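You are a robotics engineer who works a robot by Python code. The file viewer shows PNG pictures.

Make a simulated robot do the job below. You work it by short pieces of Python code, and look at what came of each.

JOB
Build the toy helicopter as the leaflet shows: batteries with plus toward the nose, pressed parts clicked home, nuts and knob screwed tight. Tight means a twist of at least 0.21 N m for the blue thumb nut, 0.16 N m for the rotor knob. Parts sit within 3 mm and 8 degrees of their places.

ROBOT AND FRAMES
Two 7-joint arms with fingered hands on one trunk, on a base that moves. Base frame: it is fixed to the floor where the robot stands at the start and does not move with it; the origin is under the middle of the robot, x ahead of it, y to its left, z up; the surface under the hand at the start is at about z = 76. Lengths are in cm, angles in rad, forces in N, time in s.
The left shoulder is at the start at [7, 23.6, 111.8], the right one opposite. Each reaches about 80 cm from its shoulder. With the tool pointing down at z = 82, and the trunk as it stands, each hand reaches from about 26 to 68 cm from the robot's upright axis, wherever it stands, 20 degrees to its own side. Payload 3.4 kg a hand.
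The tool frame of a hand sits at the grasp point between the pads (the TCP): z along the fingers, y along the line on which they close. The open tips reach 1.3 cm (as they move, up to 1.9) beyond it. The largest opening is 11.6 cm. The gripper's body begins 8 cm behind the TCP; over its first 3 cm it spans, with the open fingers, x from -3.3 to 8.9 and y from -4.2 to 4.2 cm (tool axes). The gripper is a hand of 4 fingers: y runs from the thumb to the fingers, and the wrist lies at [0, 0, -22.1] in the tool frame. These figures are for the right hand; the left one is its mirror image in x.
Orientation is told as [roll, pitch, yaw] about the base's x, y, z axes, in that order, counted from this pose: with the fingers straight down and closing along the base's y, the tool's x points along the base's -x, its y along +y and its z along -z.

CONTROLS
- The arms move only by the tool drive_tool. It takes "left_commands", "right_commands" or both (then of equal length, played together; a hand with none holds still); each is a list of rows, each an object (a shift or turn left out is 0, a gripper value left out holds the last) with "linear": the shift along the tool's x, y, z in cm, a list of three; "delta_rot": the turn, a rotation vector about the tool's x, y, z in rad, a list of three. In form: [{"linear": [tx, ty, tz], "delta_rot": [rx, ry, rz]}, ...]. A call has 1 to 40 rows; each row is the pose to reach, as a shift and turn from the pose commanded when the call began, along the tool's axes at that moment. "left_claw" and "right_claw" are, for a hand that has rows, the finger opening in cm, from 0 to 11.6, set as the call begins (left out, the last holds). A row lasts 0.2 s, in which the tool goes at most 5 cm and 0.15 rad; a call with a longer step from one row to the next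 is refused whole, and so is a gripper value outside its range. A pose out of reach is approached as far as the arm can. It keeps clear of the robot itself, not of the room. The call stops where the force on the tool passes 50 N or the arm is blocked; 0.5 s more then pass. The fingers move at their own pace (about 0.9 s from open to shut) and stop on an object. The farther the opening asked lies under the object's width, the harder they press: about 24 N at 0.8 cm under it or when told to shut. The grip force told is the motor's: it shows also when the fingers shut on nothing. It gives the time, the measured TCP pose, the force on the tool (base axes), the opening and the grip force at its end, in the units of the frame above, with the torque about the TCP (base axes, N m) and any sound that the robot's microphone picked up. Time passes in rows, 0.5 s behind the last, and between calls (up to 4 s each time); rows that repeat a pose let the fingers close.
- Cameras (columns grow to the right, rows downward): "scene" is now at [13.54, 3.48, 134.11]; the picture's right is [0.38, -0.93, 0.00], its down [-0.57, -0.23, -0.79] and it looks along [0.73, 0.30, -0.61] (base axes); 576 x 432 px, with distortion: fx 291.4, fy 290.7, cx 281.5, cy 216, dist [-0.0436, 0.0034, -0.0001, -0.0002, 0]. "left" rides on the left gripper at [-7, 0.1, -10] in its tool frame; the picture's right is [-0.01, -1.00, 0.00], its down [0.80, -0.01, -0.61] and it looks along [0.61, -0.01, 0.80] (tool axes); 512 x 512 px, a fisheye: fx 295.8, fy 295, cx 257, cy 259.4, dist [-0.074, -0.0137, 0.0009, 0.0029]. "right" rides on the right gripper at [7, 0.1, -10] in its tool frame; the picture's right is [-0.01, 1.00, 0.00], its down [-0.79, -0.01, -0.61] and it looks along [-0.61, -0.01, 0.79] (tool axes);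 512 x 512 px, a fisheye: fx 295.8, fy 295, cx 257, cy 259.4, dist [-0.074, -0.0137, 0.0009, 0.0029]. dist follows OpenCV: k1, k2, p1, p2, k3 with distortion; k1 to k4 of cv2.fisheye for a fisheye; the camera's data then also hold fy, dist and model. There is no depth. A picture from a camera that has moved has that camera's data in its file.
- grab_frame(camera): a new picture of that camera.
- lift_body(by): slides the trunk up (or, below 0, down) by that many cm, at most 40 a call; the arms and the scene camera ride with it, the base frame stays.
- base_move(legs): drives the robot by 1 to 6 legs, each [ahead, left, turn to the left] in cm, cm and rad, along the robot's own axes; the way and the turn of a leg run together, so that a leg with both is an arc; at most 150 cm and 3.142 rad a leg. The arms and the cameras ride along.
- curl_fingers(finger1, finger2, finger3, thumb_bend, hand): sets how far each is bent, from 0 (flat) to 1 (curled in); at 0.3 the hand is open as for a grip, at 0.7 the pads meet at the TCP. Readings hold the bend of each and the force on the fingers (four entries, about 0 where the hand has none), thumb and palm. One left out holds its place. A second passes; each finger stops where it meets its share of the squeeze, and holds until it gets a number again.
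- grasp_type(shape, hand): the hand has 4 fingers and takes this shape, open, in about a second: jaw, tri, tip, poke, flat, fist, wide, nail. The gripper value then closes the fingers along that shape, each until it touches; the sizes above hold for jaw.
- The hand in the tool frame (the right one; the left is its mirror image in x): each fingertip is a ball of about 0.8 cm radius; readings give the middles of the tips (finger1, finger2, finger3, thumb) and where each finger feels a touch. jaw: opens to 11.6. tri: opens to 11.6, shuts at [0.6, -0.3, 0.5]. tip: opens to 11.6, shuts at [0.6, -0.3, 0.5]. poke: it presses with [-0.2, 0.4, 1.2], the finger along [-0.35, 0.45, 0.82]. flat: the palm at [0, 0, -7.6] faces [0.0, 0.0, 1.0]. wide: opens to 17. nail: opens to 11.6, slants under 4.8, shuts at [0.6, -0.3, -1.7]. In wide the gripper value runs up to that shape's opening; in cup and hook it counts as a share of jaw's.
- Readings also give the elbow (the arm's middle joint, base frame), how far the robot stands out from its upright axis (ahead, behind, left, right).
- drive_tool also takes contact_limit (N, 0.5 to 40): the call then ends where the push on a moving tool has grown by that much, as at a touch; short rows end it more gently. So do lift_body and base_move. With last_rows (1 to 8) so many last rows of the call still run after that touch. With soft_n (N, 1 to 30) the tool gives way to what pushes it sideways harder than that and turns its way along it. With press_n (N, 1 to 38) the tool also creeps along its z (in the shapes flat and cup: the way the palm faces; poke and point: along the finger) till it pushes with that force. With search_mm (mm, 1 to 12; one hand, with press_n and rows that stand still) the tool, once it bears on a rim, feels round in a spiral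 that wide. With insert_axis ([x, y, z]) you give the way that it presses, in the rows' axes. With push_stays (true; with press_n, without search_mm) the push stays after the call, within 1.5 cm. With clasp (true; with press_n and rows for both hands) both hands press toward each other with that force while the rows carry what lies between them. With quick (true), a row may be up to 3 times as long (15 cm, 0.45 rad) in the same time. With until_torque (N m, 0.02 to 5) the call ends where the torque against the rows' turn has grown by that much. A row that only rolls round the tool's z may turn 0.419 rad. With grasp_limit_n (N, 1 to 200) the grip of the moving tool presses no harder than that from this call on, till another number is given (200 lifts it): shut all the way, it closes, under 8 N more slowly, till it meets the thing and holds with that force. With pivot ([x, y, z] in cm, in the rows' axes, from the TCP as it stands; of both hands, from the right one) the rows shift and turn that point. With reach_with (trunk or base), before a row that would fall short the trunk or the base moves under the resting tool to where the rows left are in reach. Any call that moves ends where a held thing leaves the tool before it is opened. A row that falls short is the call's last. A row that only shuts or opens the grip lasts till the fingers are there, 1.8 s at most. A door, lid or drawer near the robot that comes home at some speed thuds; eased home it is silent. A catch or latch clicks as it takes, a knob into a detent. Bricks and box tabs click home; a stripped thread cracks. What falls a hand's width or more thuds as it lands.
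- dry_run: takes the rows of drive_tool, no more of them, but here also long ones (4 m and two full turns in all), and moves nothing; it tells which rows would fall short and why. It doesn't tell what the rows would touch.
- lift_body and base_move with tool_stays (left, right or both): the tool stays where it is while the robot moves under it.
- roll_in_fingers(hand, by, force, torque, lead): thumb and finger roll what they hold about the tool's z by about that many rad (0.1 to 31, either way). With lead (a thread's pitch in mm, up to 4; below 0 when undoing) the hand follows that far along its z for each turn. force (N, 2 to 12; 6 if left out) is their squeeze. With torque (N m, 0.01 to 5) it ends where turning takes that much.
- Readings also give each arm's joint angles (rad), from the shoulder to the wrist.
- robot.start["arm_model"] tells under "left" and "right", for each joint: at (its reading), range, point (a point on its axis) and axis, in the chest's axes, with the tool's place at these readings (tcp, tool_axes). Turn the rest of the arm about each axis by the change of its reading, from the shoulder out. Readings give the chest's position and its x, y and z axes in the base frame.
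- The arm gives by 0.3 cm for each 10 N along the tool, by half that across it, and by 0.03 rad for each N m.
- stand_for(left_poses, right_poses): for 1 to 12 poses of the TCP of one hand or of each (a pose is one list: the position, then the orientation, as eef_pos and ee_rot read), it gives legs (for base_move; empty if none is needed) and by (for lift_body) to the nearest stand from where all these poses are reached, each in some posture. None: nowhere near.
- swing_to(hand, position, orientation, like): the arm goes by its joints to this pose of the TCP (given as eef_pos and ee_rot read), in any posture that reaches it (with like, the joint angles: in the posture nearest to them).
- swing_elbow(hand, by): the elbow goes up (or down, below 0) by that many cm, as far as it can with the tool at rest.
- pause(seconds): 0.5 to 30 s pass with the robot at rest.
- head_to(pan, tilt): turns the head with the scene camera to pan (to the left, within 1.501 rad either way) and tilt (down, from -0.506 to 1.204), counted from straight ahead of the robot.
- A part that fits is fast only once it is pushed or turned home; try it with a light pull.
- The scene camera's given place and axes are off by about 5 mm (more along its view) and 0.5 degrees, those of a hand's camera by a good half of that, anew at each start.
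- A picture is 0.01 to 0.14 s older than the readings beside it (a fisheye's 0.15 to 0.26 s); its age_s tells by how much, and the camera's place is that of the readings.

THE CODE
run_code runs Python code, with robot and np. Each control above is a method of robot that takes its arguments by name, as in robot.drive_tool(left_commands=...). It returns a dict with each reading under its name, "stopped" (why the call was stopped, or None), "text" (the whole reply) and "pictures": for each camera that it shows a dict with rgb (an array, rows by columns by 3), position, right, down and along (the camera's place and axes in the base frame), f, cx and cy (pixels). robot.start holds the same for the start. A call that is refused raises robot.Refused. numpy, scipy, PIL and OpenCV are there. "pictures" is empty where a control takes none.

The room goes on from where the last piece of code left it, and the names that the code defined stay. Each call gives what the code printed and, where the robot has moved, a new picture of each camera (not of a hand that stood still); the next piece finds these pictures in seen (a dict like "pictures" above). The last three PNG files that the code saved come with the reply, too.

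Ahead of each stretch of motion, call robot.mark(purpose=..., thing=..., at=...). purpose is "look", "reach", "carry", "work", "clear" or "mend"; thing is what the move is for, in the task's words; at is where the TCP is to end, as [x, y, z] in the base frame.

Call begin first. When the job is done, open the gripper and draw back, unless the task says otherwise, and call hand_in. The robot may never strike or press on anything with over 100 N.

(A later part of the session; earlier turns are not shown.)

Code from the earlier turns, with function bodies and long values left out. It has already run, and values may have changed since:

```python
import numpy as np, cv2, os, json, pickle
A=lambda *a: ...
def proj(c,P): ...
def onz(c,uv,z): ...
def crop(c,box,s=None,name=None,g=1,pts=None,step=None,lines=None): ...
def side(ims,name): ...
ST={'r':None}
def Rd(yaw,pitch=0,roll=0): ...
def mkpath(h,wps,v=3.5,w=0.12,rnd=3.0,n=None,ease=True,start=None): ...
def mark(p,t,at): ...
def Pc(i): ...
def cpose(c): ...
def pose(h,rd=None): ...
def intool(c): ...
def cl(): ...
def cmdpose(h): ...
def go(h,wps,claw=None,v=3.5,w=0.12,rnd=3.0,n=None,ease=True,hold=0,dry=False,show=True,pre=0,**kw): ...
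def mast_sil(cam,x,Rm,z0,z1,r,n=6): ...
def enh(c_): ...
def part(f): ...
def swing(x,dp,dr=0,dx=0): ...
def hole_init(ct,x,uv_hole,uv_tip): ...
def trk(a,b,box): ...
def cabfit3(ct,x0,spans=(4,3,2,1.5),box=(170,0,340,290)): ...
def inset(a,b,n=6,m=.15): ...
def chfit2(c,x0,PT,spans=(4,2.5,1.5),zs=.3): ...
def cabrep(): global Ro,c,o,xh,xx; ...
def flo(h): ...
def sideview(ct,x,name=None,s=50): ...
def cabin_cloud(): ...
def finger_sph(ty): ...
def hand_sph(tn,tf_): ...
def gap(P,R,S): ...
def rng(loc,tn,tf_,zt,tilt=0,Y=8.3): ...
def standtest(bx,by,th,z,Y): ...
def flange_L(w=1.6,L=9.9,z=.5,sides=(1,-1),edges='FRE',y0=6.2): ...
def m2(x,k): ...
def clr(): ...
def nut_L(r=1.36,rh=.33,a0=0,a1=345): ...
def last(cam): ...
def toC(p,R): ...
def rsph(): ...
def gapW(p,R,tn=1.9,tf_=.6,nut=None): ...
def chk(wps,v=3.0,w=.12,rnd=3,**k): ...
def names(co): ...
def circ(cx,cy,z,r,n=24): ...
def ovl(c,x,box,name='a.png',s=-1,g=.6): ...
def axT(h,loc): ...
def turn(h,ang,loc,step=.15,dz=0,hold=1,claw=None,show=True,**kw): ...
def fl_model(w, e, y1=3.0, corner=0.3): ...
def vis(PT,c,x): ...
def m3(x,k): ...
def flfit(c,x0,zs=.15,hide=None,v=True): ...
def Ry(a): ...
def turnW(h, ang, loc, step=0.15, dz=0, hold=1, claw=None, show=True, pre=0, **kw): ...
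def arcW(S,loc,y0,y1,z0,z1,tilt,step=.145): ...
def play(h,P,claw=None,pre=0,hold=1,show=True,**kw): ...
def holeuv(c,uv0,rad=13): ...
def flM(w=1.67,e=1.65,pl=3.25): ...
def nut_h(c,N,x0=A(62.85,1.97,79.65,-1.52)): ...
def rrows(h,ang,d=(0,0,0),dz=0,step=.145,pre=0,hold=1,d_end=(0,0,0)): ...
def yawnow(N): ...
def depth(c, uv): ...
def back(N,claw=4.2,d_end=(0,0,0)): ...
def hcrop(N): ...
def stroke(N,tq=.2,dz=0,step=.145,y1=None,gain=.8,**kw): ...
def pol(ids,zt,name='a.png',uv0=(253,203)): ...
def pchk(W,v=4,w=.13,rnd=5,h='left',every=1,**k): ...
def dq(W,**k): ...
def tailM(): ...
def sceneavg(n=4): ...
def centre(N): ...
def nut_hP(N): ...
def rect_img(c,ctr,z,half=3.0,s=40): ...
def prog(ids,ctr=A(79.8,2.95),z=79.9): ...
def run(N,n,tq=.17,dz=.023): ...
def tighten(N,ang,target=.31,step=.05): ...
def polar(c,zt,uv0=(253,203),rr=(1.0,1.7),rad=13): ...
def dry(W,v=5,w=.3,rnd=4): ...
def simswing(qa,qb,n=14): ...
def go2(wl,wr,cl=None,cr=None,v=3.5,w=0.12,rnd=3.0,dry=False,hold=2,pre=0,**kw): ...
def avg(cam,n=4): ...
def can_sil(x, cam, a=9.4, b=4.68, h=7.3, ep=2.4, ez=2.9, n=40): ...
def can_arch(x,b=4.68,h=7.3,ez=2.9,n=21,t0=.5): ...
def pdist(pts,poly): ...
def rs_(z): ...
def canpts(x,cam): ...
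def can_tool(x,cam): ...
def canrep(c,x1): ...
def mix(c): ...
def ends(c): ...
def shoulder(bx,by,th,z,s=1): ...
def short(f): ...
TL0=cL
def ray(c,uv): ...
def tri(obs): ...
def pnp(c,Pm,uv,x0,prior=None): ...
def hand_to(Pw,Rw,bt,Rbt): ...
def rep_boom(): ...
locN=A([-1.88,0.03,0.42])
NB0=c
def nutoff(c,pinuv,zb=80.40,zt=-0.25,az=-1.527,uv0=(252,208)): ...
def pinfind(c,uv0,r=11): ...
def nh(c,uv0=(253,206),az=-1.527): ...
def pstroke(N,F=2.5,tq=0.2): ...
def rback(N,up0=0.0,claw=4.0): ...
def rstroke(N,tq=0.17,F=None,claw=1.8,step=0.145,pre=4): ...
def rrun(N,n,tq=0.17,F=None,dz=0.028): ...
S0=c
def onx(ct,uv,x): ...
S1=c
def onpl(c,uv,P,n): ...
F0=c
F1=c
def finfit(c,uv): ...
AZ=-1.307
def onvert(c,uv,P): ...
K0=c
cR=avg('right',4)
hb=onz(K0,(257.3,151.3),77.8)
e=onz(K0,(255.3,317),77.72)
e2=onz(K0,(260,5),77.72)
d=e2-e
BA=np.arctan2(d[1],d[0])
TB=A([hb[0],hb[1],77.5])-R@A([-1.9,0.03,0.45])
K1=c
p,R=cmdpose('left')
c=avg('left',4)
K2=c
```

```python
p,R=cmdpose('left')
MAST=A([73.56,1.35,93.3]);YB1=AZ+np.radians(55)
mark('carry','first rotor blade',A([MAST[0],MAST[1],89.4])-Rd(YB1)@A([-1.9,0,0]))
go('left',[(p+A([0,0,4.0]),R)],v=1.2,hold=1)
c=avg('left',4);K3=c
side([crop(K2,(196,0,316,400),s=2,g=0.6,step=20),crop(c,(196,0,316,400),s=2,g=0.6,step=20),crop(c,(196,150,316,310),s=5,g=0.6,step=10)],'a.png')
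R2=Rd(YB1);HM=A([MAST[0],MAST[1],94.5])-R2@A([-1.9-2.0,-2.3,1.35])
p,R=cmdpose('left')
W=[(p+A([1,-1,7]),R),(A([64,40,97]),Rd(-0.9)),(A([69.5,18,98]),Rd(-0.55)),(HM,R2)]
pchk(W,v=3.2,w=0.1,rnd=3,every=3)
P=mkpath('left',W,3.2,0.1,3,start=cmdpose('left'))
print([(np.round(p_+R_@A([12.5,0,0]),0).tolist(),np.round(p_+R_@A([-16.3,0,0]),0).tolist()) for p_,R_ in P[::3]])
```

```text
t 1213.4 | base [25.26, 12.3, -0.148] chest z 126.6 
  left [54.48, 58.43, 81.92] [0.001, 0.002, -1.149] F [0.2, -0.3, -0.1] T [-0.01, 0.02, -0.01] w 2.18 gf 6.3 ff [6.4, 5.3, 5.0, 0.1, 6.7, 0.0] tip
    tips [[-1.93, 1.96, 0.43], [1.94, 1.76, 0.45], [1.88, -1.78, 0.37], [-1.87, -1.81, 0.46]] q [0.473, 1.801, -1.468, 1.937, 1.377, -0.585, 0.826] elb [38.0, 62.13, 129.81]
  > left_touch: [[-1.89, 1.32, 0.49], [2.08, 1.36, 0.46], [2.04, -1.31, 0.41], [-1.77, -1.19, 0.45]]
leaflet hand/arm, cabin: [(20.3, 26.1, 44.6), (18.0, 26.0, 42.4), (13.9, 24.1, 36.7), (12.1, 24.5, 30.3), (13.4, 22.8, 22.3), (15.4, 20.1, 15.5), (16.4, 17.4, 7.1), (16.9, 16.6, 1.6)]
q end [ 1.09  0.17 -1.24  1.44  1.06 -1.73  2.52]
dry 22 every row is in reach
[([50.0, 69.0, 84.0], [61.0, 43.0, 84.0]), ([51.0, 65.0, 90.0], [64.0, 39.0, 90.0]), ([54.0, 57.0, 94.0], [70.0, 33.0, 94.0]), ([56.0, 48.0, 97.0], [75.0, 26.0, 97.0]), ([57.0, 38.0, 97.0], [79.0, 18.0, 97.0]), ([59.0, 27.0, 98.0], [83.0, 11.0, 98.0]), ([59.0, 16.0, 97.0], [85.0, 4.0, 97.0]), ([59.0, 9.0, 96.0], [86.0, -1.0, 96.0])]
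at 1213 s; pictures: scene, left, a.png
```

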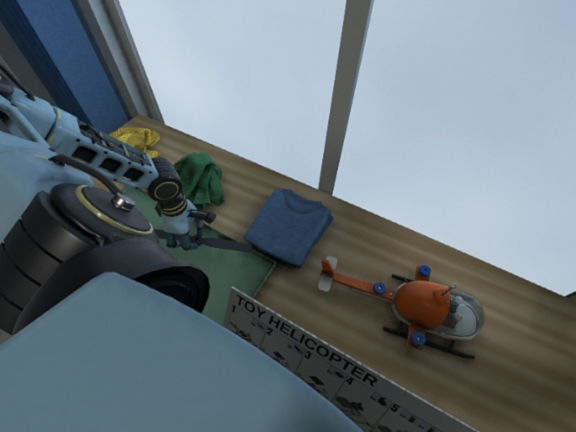

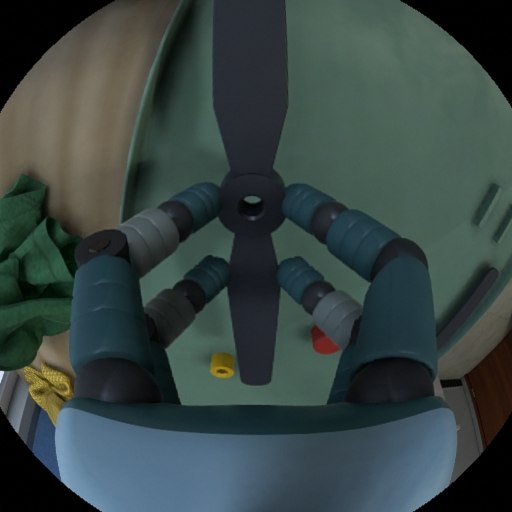

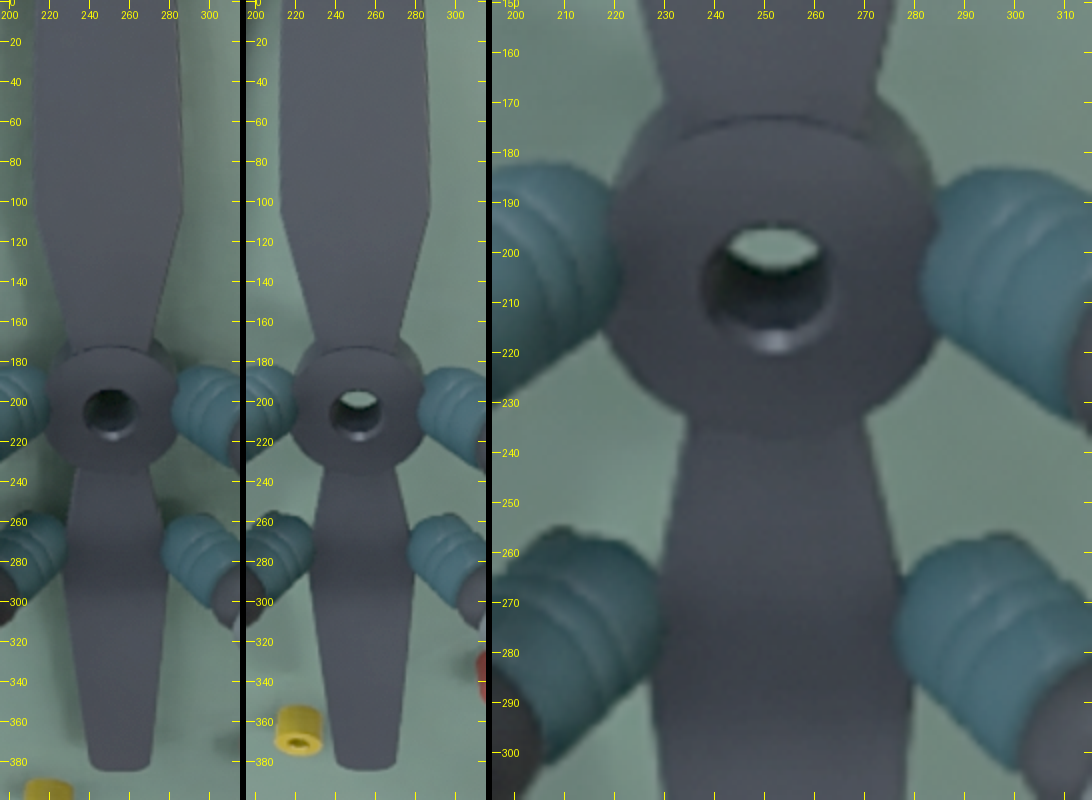

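```python
print([onz(TL0,uv,76).round(1) for uv in [(63,60),(66,130),(80,200)]])
print([onz(cR if False else Pc(691),uv,76).round(1) for uv in [(60,100),(70,160)]])
cS=sceneavg(2);print([onz(cS,uv,76).round(1) for uv in [(327,195),(450,247),(560,293)]])
```

```text
[array([96. , -1.6, 76. ]), array([95.6,  9.1, 76. ]), array([95. , 19.8, 76. ])]
[array([ 98.5, -31.2,  76. ]), array([ 97.8, -22. ,  76. ])]
[array([92.4, 37.5, 76. ]), array([95.5, -0.2, 76. ]), array([ 98.3, -28.6,  76. ])]
at 1213 s; pictures: none, as the robot has not moved
```

```python
go('left',W,v=3.2,w=0.1,rnd=3,hold=2)
c=avg('left',6);K4=c;print(cl(),proj(c,MAST))
crop(c,(196,90,376,260),s=5,g=0.7,step=10,name='a.png')
```

```text
t 1219.3 | base [25.26, 12.3, -0.148] chest z 126.85 
  left [70.32, 4.84, 95.95] [-0.002, 0.0, -0.351] F [-0.3, -0.6, -0.7] T [-0.04, -0.02, 0.04] w 2.07 gf 8.7 ff [8.5, 7.2, 7.0, 0.1, 8.7, 0.1] tip
    tips [[-1.87, 1.89, 0.5], [1.94, 1.76, 0.45], [1.88, -1.78, 0.37], [-1.83, -1.84, 0.55]] q [1.033, 0.171, -1.189, 1.482, 1.005, -1.763, 2.517] elb [59.49, 33.42, 113.89]
  > left_mean force: [0.28, -0.27, -0.3]
  > left_touch: [[-2.01, 1.39, 0.52], [2.03, 1.32, 0.43], [1.99, -1.24, 0.4], [-1.78, -1.17, 0.53]]
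15.9 [309.228 137.438]
at 1219 s; pictures: scene, left, a.png
```

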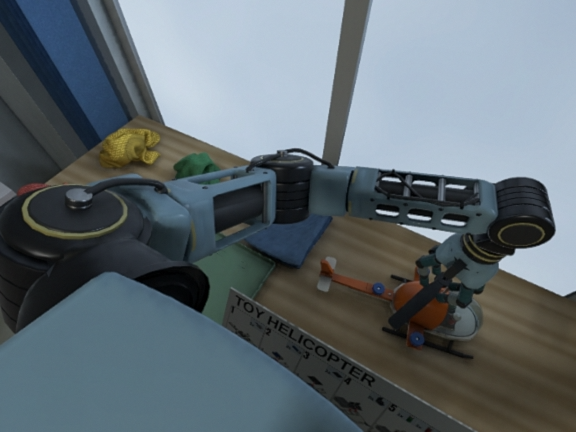

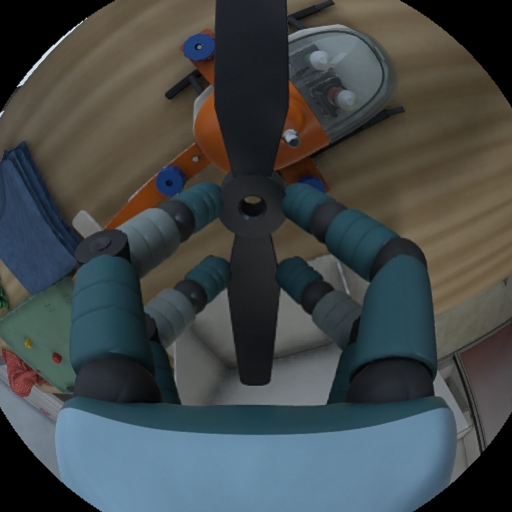

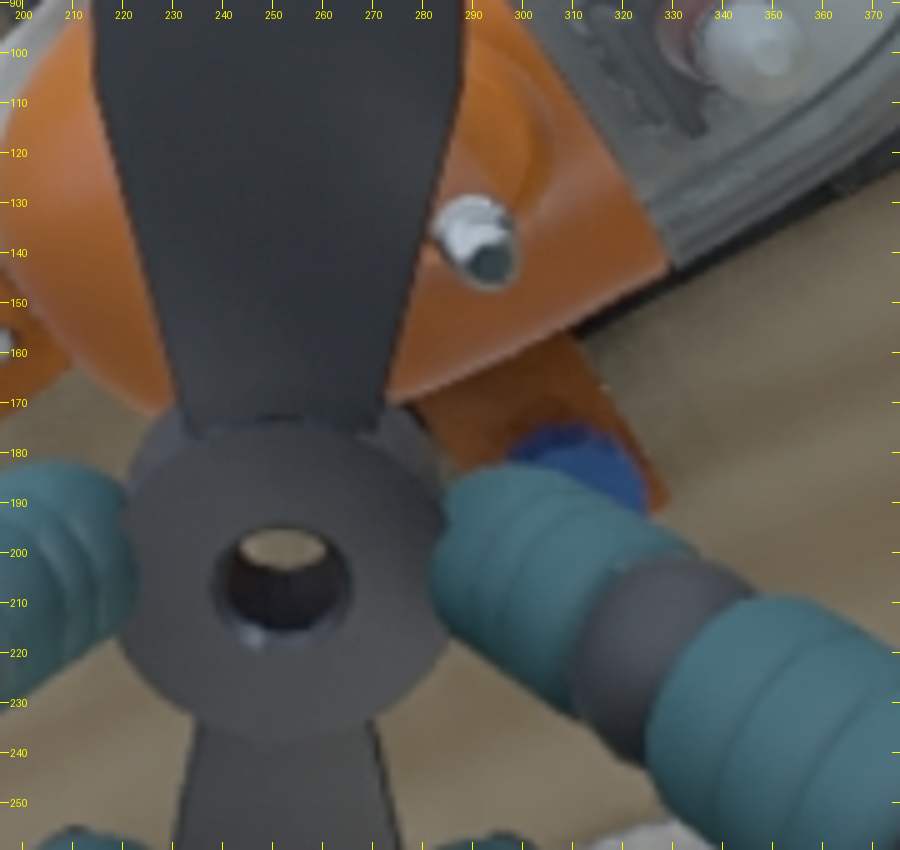

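```python
side([crop(c,(274,120,314,156),s=16,g=0.8,step=5),crop(c,(150,25,225,200),s=4,g=0.8,step=10)],'a.png')
for z in (93.0,93.3,93.6): print(z,onz(c,(293.3,142.5),z).round(2))
pn=onz(c,(199,46.8),81.5);tn=onz(c,(169.5,182.8),81.93);pi_=onz(c,(196,158.5),80.45);print('port nut',pn,'tail nut',tn,'pin',pi_)
d=pi_-tn;print(np.arctan2(d[1],d[0]))
d=pn-tn;az=np.arctan2(d[1],d[0])-np.arctan2(8.3,10);print('az',az,np.linalg.norm(d[:2]),'mast pred',tn+11.75*A([np.cos(az),np.sin(az),0]))
cR=avg('right',4);print('right: nuts',onz(Pc(692),(198.3,339.2),81.5),onz(Pc(692),(308.3,322.3),81.5),onz(Pc(692),(265.7,367.7),81.93),'mast base',onz(Pc(692),(247.8,363.5),88.0))
cS=sceneavg(4)
print(Pc(692)['position'],c['position'])
```

```text
93.0 [73.44  2.09 93.  ]
93.3 [73.53  2.1  93.3 ]
93.6 [73.62  2.11 93.6 ]
port nut [81.202  5.914 81.5  ] tail nut [70.555 13.186 81.93 ] pin [71.368 10.393 80.45 ]
-1.287501154589478
az -1.2920337503109829 12.893816128073704 mast pred [73.788  1.89  81.93 ]
right: nuts [81.284  5.34  81.5  ] [65.312  0.896 81.5  ] [70.802 12.456 81.93 ] mast base [73.639  1.5   88.   ]
[ 73.13 -30.32 108.04] [ 77.213   2.507 105.883]
at 1219 s; pictures: a.png
```

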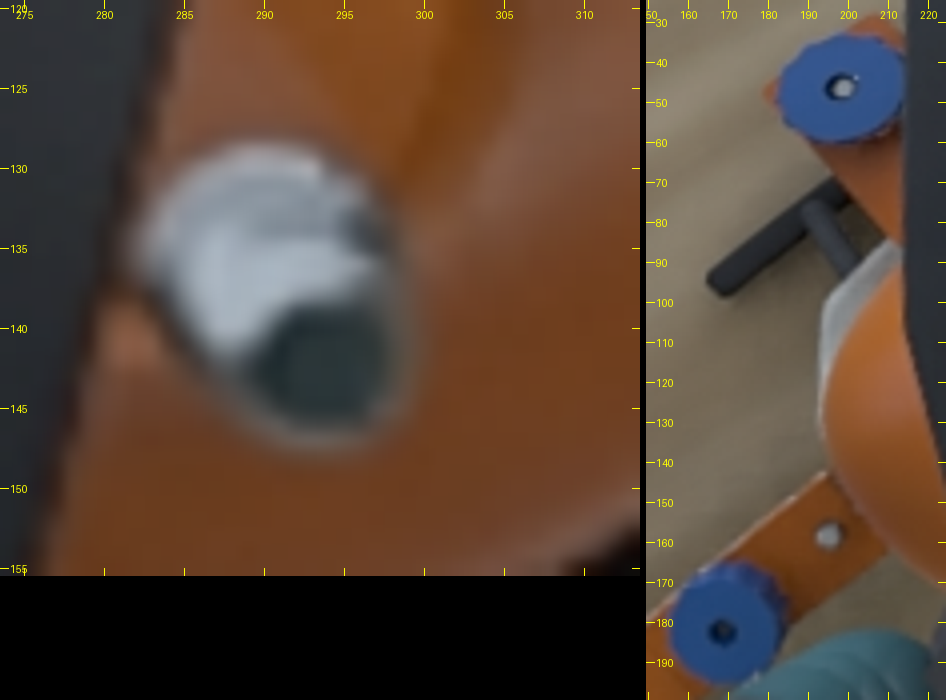

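```python
ct=intool(c);ht=onz(ct,(252,207.3),0.02);hbt=ht+A([0,0,1.35]);print(ht)
MT=onz(c,(293.3,142.3),93.3);pc,Rc_=cpose(c);d=MT+A([0,0,0.45])-(pc+Rc_@hbt);print(d)
p,R=cmdpose('left');R2=Rd(-1.295+np.radians(55))
T=MT+A([0,0,0.45])-R2@hbt
go('left',[(T,R2)],v=1.0,hold=2)
c=avg('left',6);K5=c;pc,Rc_=cpose(c);print('hub bottom',pc+Rc_@hbt,'mast',MT)
g=proj(c,A([pn,tn,pi_]));print(g)
side([crop(c,(110,40,230,240),s=4,g=0.8,step=10,pts=None),crop(c,(216,160,296,250),s=8,g=0.6,step=10)],'a.png')
```

```text
[-1.804  0.089  0.02 ]
[ 1.27  -2.35  -0.716]
t 1220.8 | base [25.26, 12.3, -0.148] chest z 126.85 
  left [71.67, 2.55, 95.22] [-0.005, -0.001, -0.333] F [-0.1, 0.1, -0.6] T [-0.02, 0.01, -0.04] w 2.07 gf 8.8 ff [8.5, 7.2, 7.1, 0.0, 8.8, 0.1] tip
    tips [[-1.87, 1.89, 0.5], [1.94, 1.76, 0.45], [1.88, -1.78, 0.37], [-1.83, -1.84, 0.55]] q [1.059, 0.077, -1.192, 1.325, 0.988, -1.726, 2.485] elb [59.48, 31.19, 114.17]
  > left_mean force: [0.63, -0.52, -0.81]
  > left_touch: [[-1.86, 1.39, 0.53], [2.07, 1.31, 0.44], [2.0, -1.21, 0.43], [-1.81, -1.23, 0.45]]
hub bottom [73.488  2.054 93.945] mast [73.541  2.095 93.3  ]
[[176.51   68.371]
 [150.666 203.871]
 [176.085 179.775]]
at 1221 s; pictures: scene, left, a.png
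```

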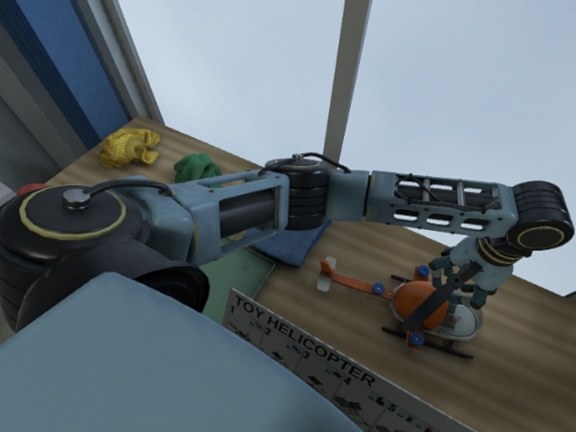

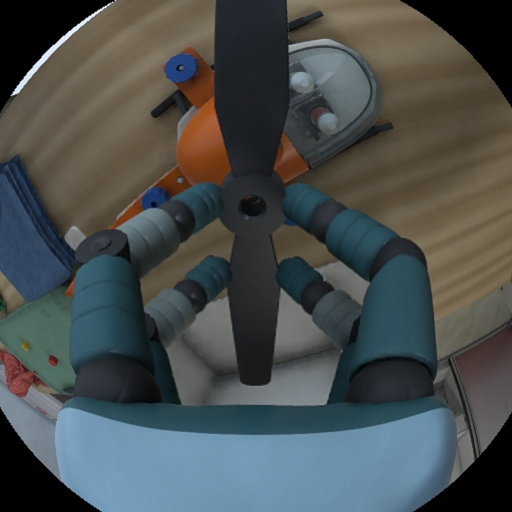

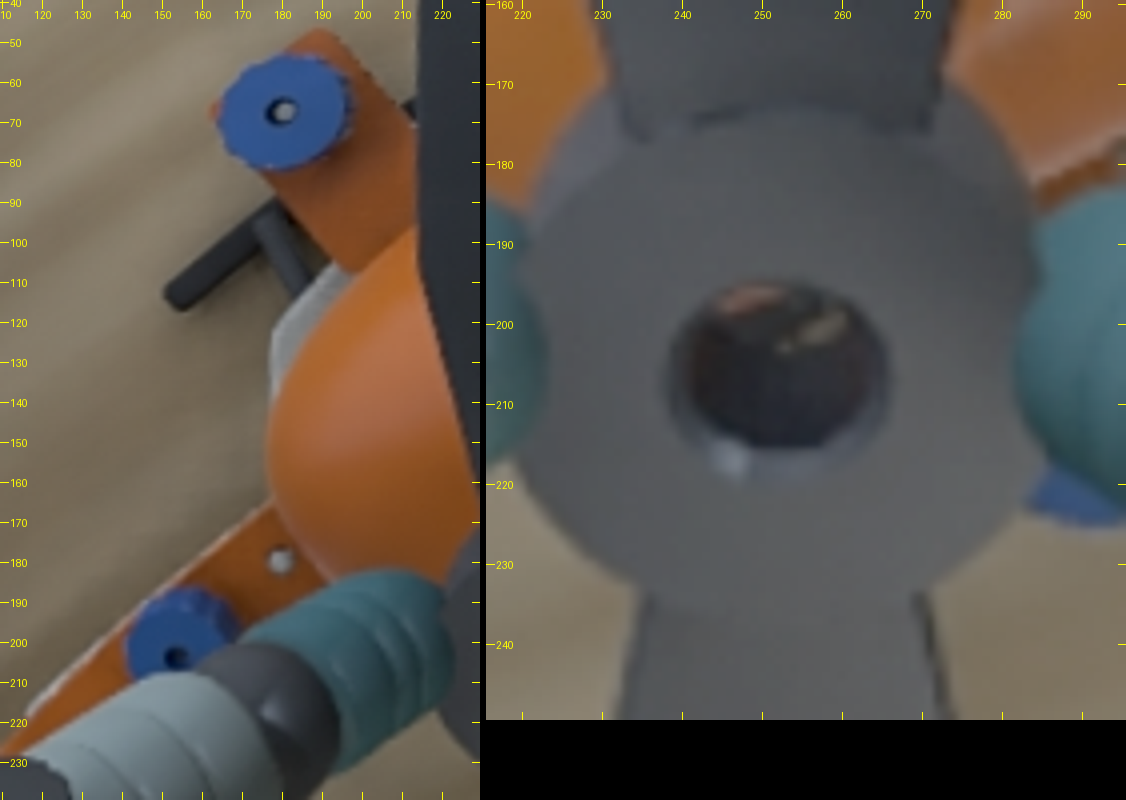

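```python
p,R=cmdpose('left');dd=A([0.0,-0.15,0])
go('left',[(p+dd+A([0,0,-0.3]),R),(p+dd+A([0,0,-1.8]),R)],v=0.3,rnd=0,ease=False,hold=2,contact_limit=1.8)
c=avg('left',4);pc,Rc_=cpose(c);print('hub bottom',pc+Rc_@hbt)
crop(c,(216,160,296,250),s=8,g=0.6,step=10,name='a.png')
```

```text
t 1222.8 | base [25.26, 12.3, -0.148] chest z 126.85 
  left [71.62, 2.39, 93.43] [-0.006, -0.001, -0.333] F [-0.3, -0.3, -1.2] T [0.03, -0.01, 0.0] w 2.07 gf 9.0 ff [8.5, 7.2, 7.0, 0.0, 8.8, 0.0] tip
    tips [[-1.87, 1.89, 0.5], [1.94, 1.76, 0.45], [1.88, -1.78, 0.37], [-1.83, -1.84, 0.55]] q [1.033, 0.068, -1.21, 1.295, 0.965, -1.686, 2.473] elb [58.95, 30.78, 113.46]
  > left_mean force: [0.24, -0.56, -0.37]
  > left_touch: [[-1.94, 1.35, 0.44], [2.02, 1.24, 0.36], [2.08, -1.22, 0.42], [-1.8, -1.24, 0.55]]
hub bottom [73.595  1.833 92.033]
at 1223 s; pictures: scene, left, a.png
```

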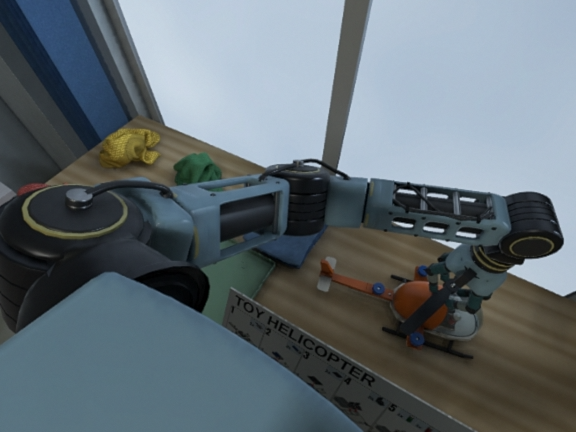

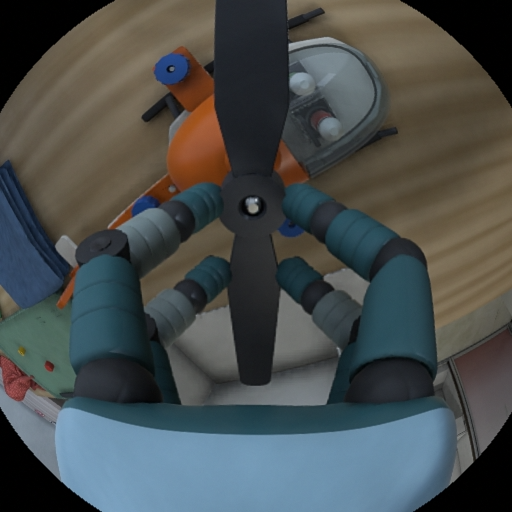

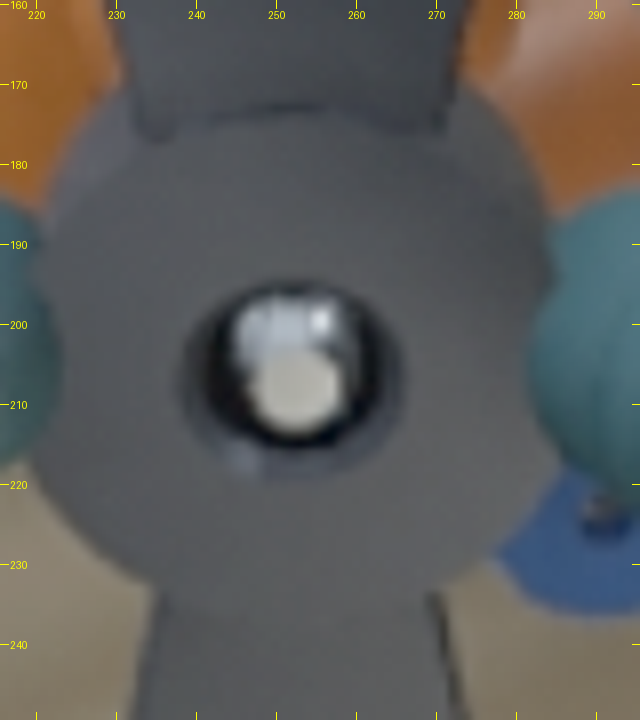

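```python
p,R=cmdpose('left')
go('left',[(p+A([0.03,-0.06,-4.3]),R)],v=0.4,ease=False,hold=2,contact_limit=2.5)
c=avg('left',4);pc,Rc_=cpose(c);print('hub bottom',pc+Rc_@hbt)
crop(c,(196,150,316,290),s=6,g=0.6,step=10,name='a.png')
```

```text
t 1225.8 | base [25.26, 12.3, -0.148] chest z 126.78 | STOP: stopped in row 13 (left hand): the force on the tool changed by as much as was asked; the commanded pose now l
  left [71.57, 2.29, 89.51] [-0.005, -0.001, -0.333] F [-0.5, 0.7, 0.7] T [0.04, -0.03, 0.02] w 1.78 gf 9.0 ff [8.1, 6.0, 5.4, 0.0, 7.8, 0.1] tip
    tips [[-1.93, 1.65, 0.45], [1.89, 1.44, 0.24], [1.85, -1.31, 0.25], [-1.79, -1.53, 0.44]] q [1.002, 0.052, -1.265, 1.215, 0.948, -1.588, 2.449] elb [58.81, 30.08, 112.75]
  > left_mean force: [1.7, 1.18, 3.83]
  > left_touch: [[-1.87, 1.43, 0.4], [1.94, 1.18, 0.27], [1.93, -1.19, 0.22], [-1.8, -1.19, 0.36]]
hub bottom [73.64   1.739 88.087]
at 1226 s; pictures: scene, left, a.png
```

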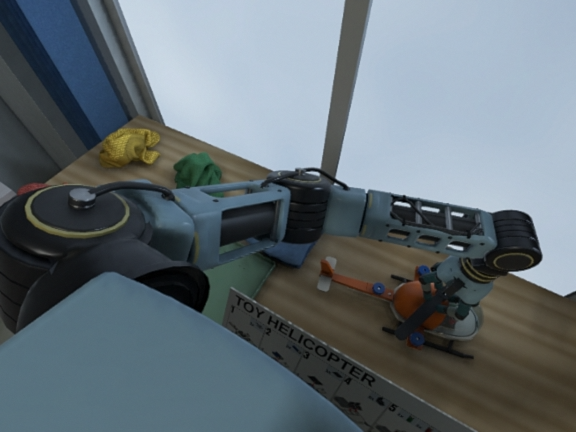

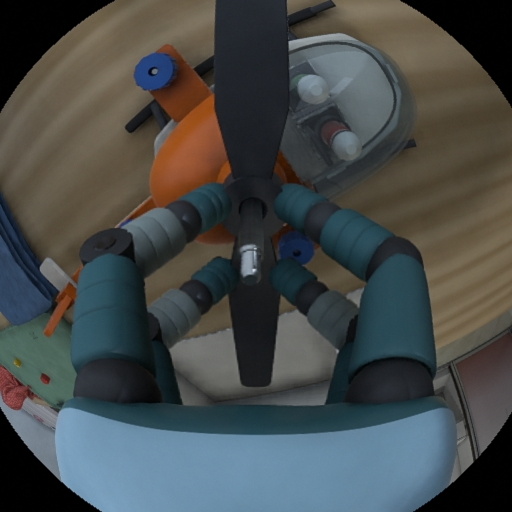

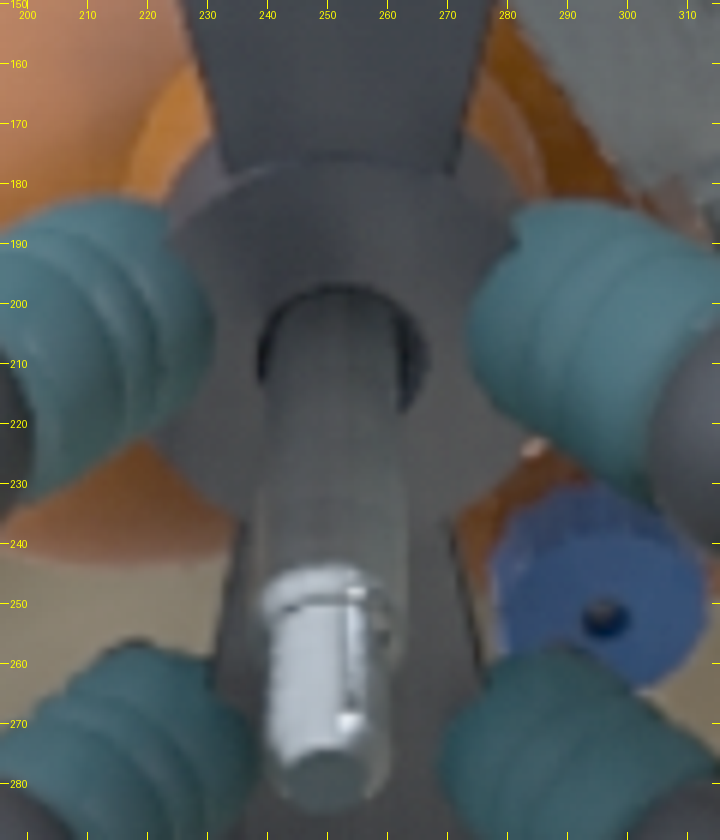

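```python
p,R=pose('left')
mark('clear','first rotor blade',p+A([0,1,8]))
go('left',[(p+A([0.02,0.02,0.05]),R)],n=1,ease=False,hold=2,claw=4.6,show=False);print(ST['r']['left_finger forces'],ST['r']['left_gripper_width'])
c1=avg('left',3)
p,R=cmdpose('left')
go('left',[(p+A([0,0,6.5]),R),(p+A([-0.5,3,9]),R)],v=2.5,rnd=1.2,hold=1)
c=avg('left',4);K6=c;cR=avg('right',4)
side([crop(c1,(196,140,316,300),s=4,g=0.6,step=10),crop(c,(216,70,376,230),s=4,g=0.6,step=10)],'a.png')
crop(cR,(130,290,370,400),s=5,g=0.7,name='b.png')
```

```text
[0.0, 0.0, 0.0, 0.0, 0.0, 0.0] 4.64
t 1229.2 | base [25.26, 12.3, -0.148] chest z 126.74 
  left [71.14, 5.31, 98.74] [-0.006, -0.003, -0.333] F [0.0, -0.2, -0.8] T [-0.01, 0.0, 0.02] w 4.64 gf 0.0 ff [0.0, 0.1, 0.0, 0.0, 0.0, 0.0] tip
    tips [[-1.93, 3.11, 0.54], [1.93, 2.99, 0.56], [1.94, -3.04, 0.47], [-1.75, -3.06, 0.4]] q [1.089, 0.183, -1.162, 1.492, 1.058, -1.805, 2.531] elb [60.18, 33.48, 115.18]
at 1229 s; pictures: scene, left, a.png, b.png
```

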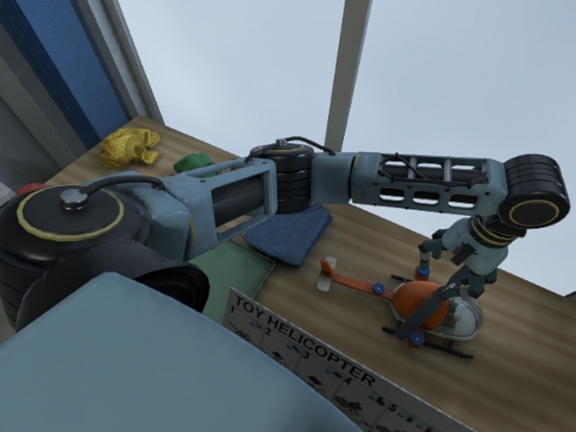

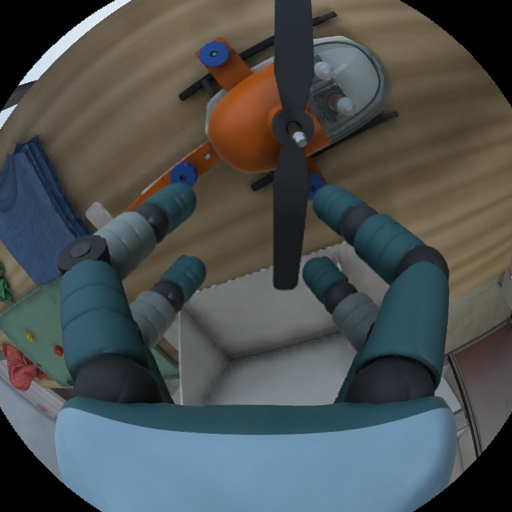

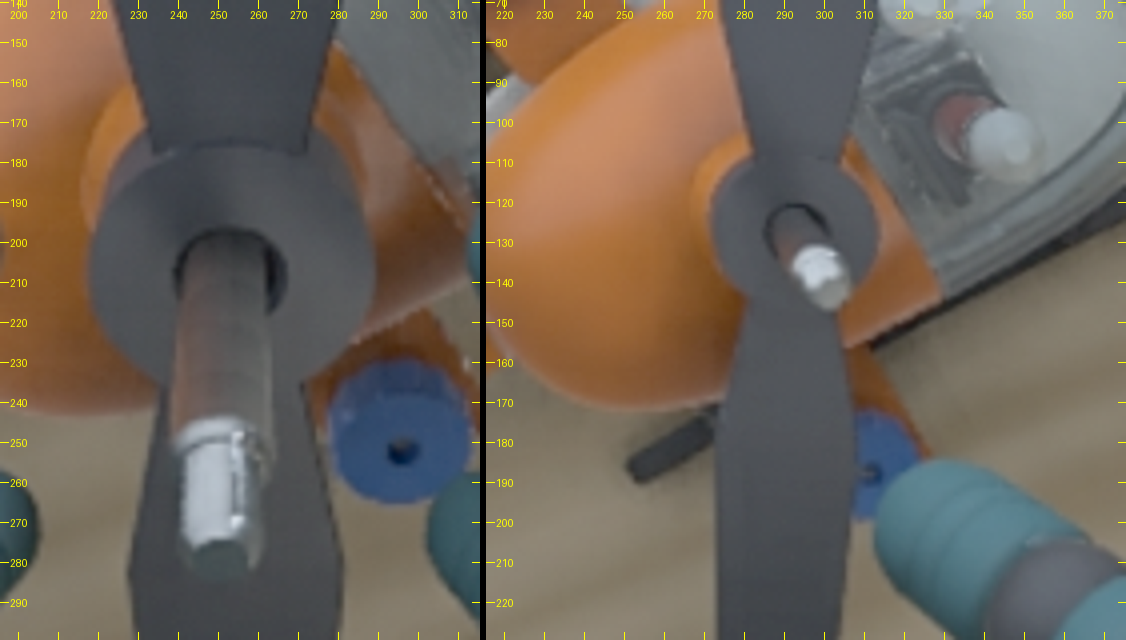

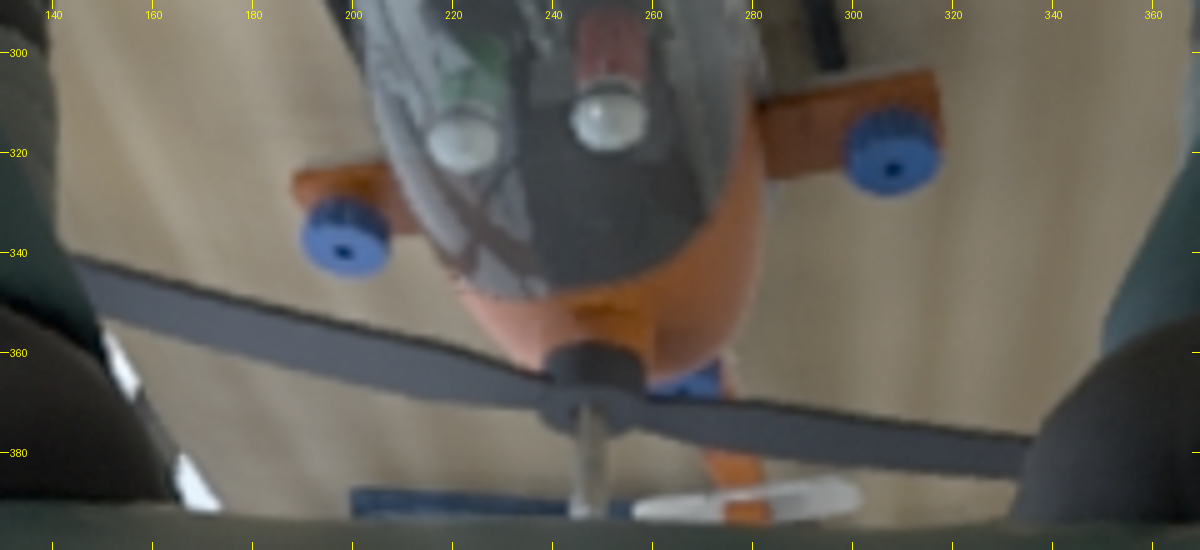

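```python
print('mast',onz(K6,(301.3,143),93.3),'hub',onz(K6,(292.5,127),89.2))
e=onz(K6,A([(285.7,289),(292.5,3)]),89.1);d=e[1]-e[0];pn=onz(K6,(214.3,54),81.5);tn=onz(K6,(183,175.7),81.93);d2=pn-tn;azh=np.arctan2(d2[1],d2[0])-np.arctan2(8.3,10)
print('blade rel',np.degrees(np.arctan2(d[1],d[0])-azh),azh)
sp=onz(F1,(104,165.5),77.95);print(sp,onz(F0,(144,131),77.95),onz(K0,(224.7,350),77.95))
SP=A([50.3,75.0,77.4]);R=Rd(-0.3);TS=SP-R@locN
mark('reach','yellow spacer',TS)
W=[(A([68,25,98]),Rd(-0.32)),(A([58,55,93]),R),(TS+A([0,0,5.5]),R)]
pchk(W,v=4.2,w=0.13,rnd=5,every=3)
go('left',W,claw=3.8,v=4.2,w=0.13,rnd=5,hold=2)
c=avg('left',5);Y0c=c
crop(c,(206,110,306,220),s=7,g=0.8,step=10,name='a.png')
```

```text
mast [73.377  1.867 93.3  ] hub [73.43   1.823 89.2  ]
blade rel 56.488176856233174 -1.2982463846906673
[50.218 75.111 77.95 ] [50.133 75.21  77.95 ] [50.232 75.445 77.95 ]
leaflet hand/arm, cabin: [(17.4, 16.9, 5.4), (16.3, 19.1, 15.5), (14.1, 22.7, 24.1), (12.3, 23.7, 34.0), (19.0, 26.2, 44.6), (28.2, 26.2, 54.6), (36.7, 26.2, 64.2)]
q end [ 0.91  1.88 -1.94  1.46  2.07 -0.63  0.69]
dry 20 every row is in reach
t 1234.8 | base [25.26, 12.3, -0.148] chest z 126.78 
  left [48.42, 75.71, 83.39] [-0.002, 0.0, -0.297] F [1.0, -1.1, 0.1] T [0.04, -0.01, -0.01] w 3.9 gf 0.1 ff [0.0, 0.1, 0.0, 0.1, 0.1, 0.0] tip
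    tips [[-1.9, 2.67, 0.44], [1.89, 2.68, 0.36], [1.93, -2.72, 0.37], [-1.8, -2.7, 0.38]] q [0.689, 1.848, -1.831, 1.414, 2.26, -0.579, 0.567] elb [36.08, 62.09, 130.11]
  > left_mean force: [0.0, 0.11, 0.21]
at 1235 s; pictures: scene, left, a.png
```

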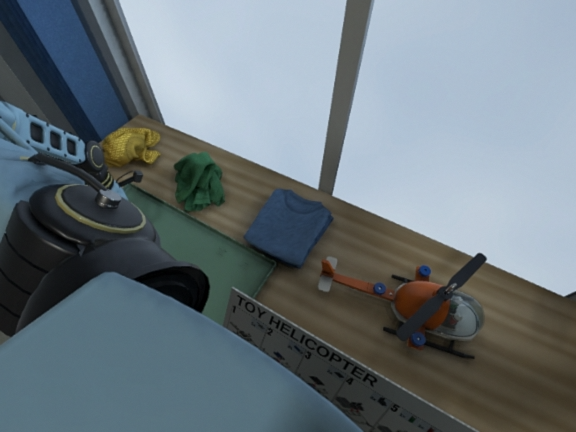

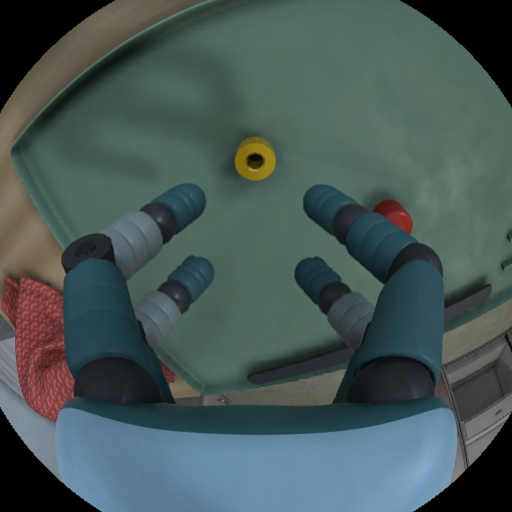

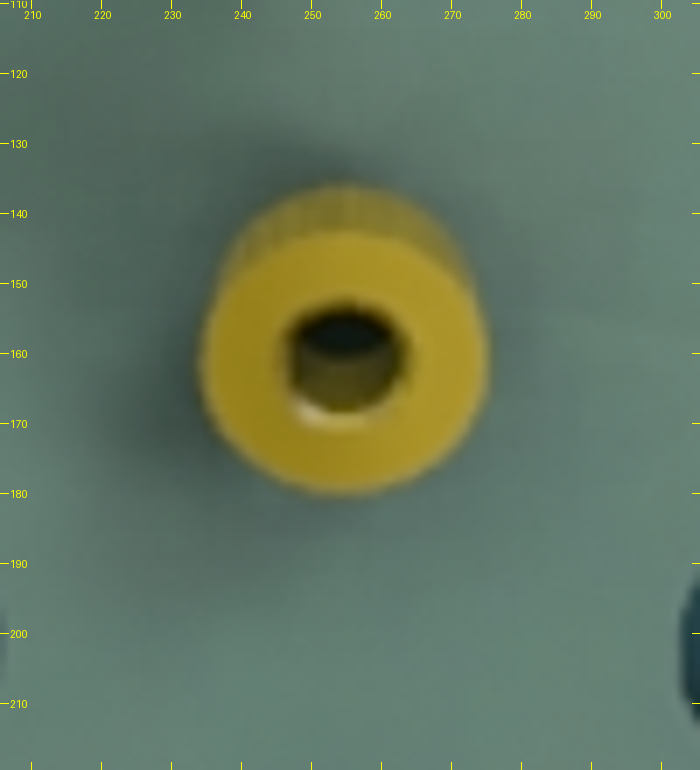

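```python
bf=onz(c,(254.7,135.7),76.45);tf=onvert(c,(254.7,142.7),bf);hS=tf[2]-76.45
q=onz(c,(254.5,161.8),76.45+hS);print(hS,q,np.linalg.norm(onz(c,(233.8,161),76.45+hS)-onz(c,(275.3,161),76.45+hS)))
R=Rd(-0.3);TS=A([q[0],q[1],77.6])-R@A([-1.9,0.03,0.45])
go('left',[(TS+A([0,0,2.2]),R),(TS,R)],v=1.5,rnd=1,hold=2,contact_limit=2.5)
c=avg('left',4);Y1c=c;pc,Rc_=cpose(c)
crop(c,(196,150,316,260),s=6,g=0.8,step=10,name='a.png')
```

```text
1.6674751825230913 [50.442 74.968 78.117] 2.231491228097951
t 1237.4 | base [25.26, 12.3, -0.148] chest z 126.78 
  left [48.34, 75.55, 78.15] [0.002, 0.002, -0.305] F [-0.7, -0.3, 0.2] T [-0.02, 0.03, 0.01] w 3.9 gf 0.1 ff [0.0, 0.0, 0.0, 0.1, 0.0, 0.1] tip
    tips [[-1.9, 2.67, 0.44], [1.89, 2.68, 0.36], [1.93, -2.72, 0.37], [-1.8, -2.7, 0.38]] q [0.705, 1.672, -1.97, 1.26, 2.443, -0.489, 0.44] elb [38.57, 62.12, 126.03]
  > left_mean force: [0.06, 0.36, -0.42]
at 1237 s; pictures: scene, left, a.png
```

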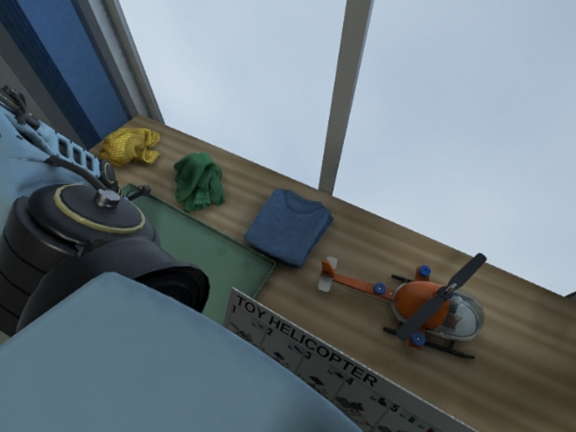

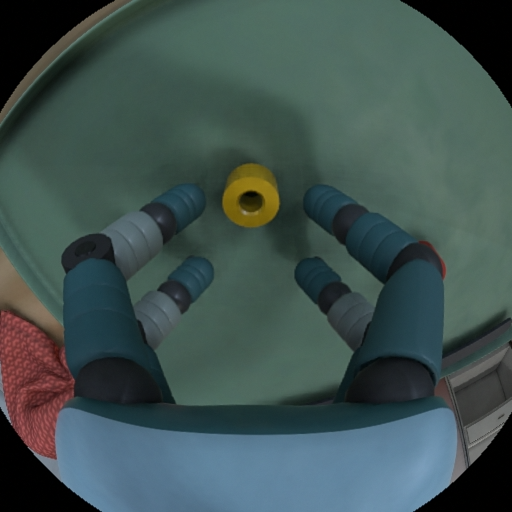

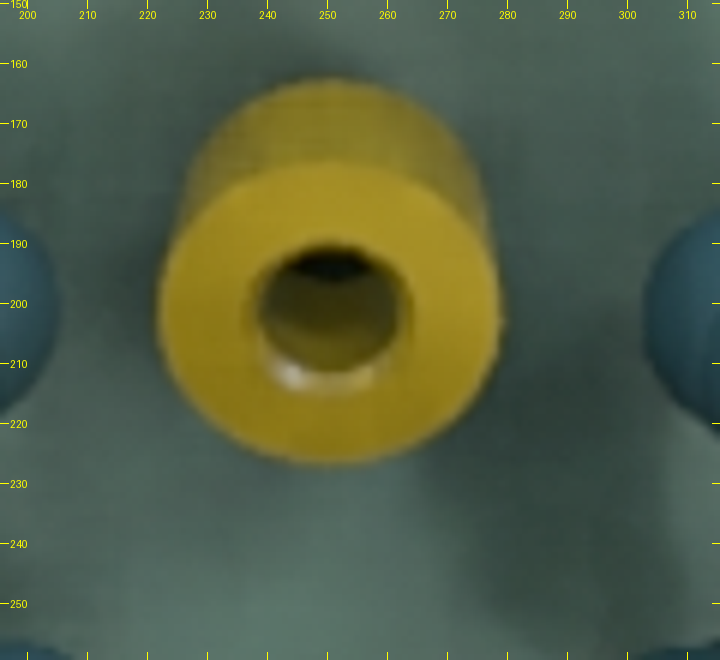

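```python
p,R=cmdpose('left')
go('left',[(p+A([0.1,0.02,-0.1]),R)],n=1,ease=False,hold=7,claw=1.0,grasp_limit_n=10)
c=avg('left',4);Y2c=c;ct=intool(c);pc,Rc_=cpose(c)
ff=ST['r']['left_finger forces']
crop(c,(196,150,316,260),s=6,g=0.8,step=10,name='a.png')
```

```text
t 1239.1 | base [25.26, 12.3, -0.148] chest z 126.78 
  left [48.34, 75.62, 78.07] [0.002, 0.002, -0.305] F [0.7, -0.3, 0.5] T [-0.01, -0.02, -0.04] w 1.67 gf 4.7 ff [3.8, 0.0, 0.0, 0.1, 4.3, 0.0] tip
    tips [[-1.82, 1.74, 0.42], [1.83, 0.93, 0.3], [1.89, -0.99, 0.13], [-1.79, -1.62, 0.4]] q [0.705, 1.665, -1.976, 1.253, 2.454, -0.487, 0.433] elb [38.65, 62.26, 126.03]
  > left_mean force: [0.22, 0.03, 0.14]
  > left_touch: [[-2.05, 1.16, 0.4], -, -, [-1.81, -1.07, 0.42]]
at 1239 s; pictures: scene, left, a.png
```

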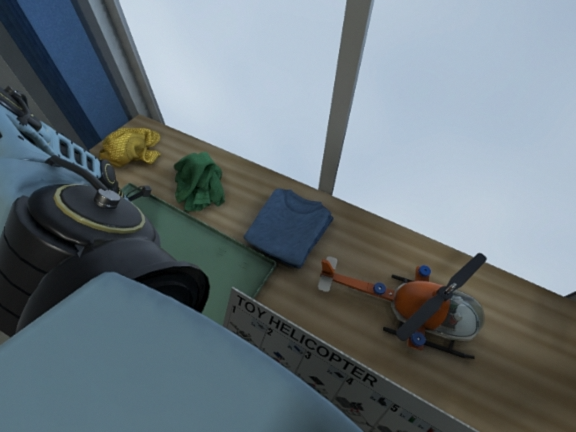

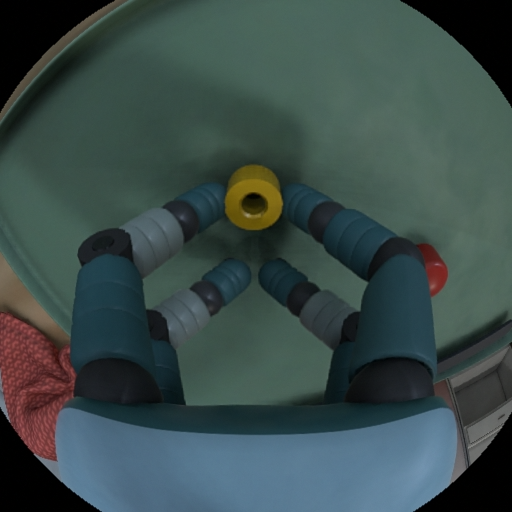

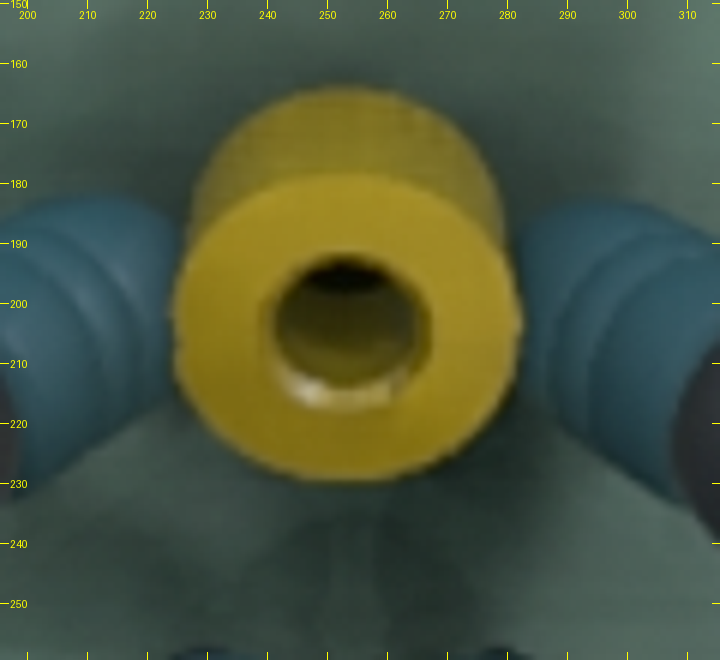

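```python
MT=A([73.5,1.9,93.3]);R2=Rd(-0.33)
st=onz(ct,(253.2,204.8),-0.03);sbt=st+A([0,0,1.65]);print(st)
HM=MT+A([0,0,0.8])-R2@(sbt+A([-1.9,-0.5,0]))
p,R=cmdpose('left')
W=[(p+A([0,0,5]),R),(A([57,56,93]),R),(A([66,28,98]),R2),(A([68.8,10,98]),R2),(HM,R2)]
mark('carry','yellow spacer',A([MT[0],MT[1],89.2])-R2@sbt)
go('left',W,claw=0.2,v=4,w=0.13,rnd=3,hold=2,pre=2)
c=avg('left',6);Y3c=c;print(cl(),proj(c,MT))
crop(c,(196,90,316,250),s=6,g=0.7,step=10,name='a.png')
```

```text
[-1.941  0.043 -0.03 ]
t 1245.5 | base [25.26, 12.3, -0.148] chest z 126.92 
  left [70.11, 3.6, 95.67] [-0.002, 0.0, -0.327] F [-0.8, 0.0, -0.1] T [0.0, -0.05, -0.03] w 1.67 gf 9.9 ff [8.5, 0.0, 0.1, 0.0, 8.5, 0.0] tip
    tips [[-1.9, 1.6, 0.31], [1.85, 0.58, 0.14], [1.88, -0.62, 0.1], [-1.79, -1.49, 0.38]] q [1.026, 0.126, -1.183, 1.442, 0.981, -1.765, 2.539] elb [59.2, 32.07, 113.49]
  > left_mean force: [0.19, -0.28, -0.38]
  > left_touch: [[-1.95, 1.08, 0.41], -, -, [-1.79, -0.98, 0.41]]
15.7 [269.358 145.678]
at 1246 s; pictures: scene, left, a.png
```

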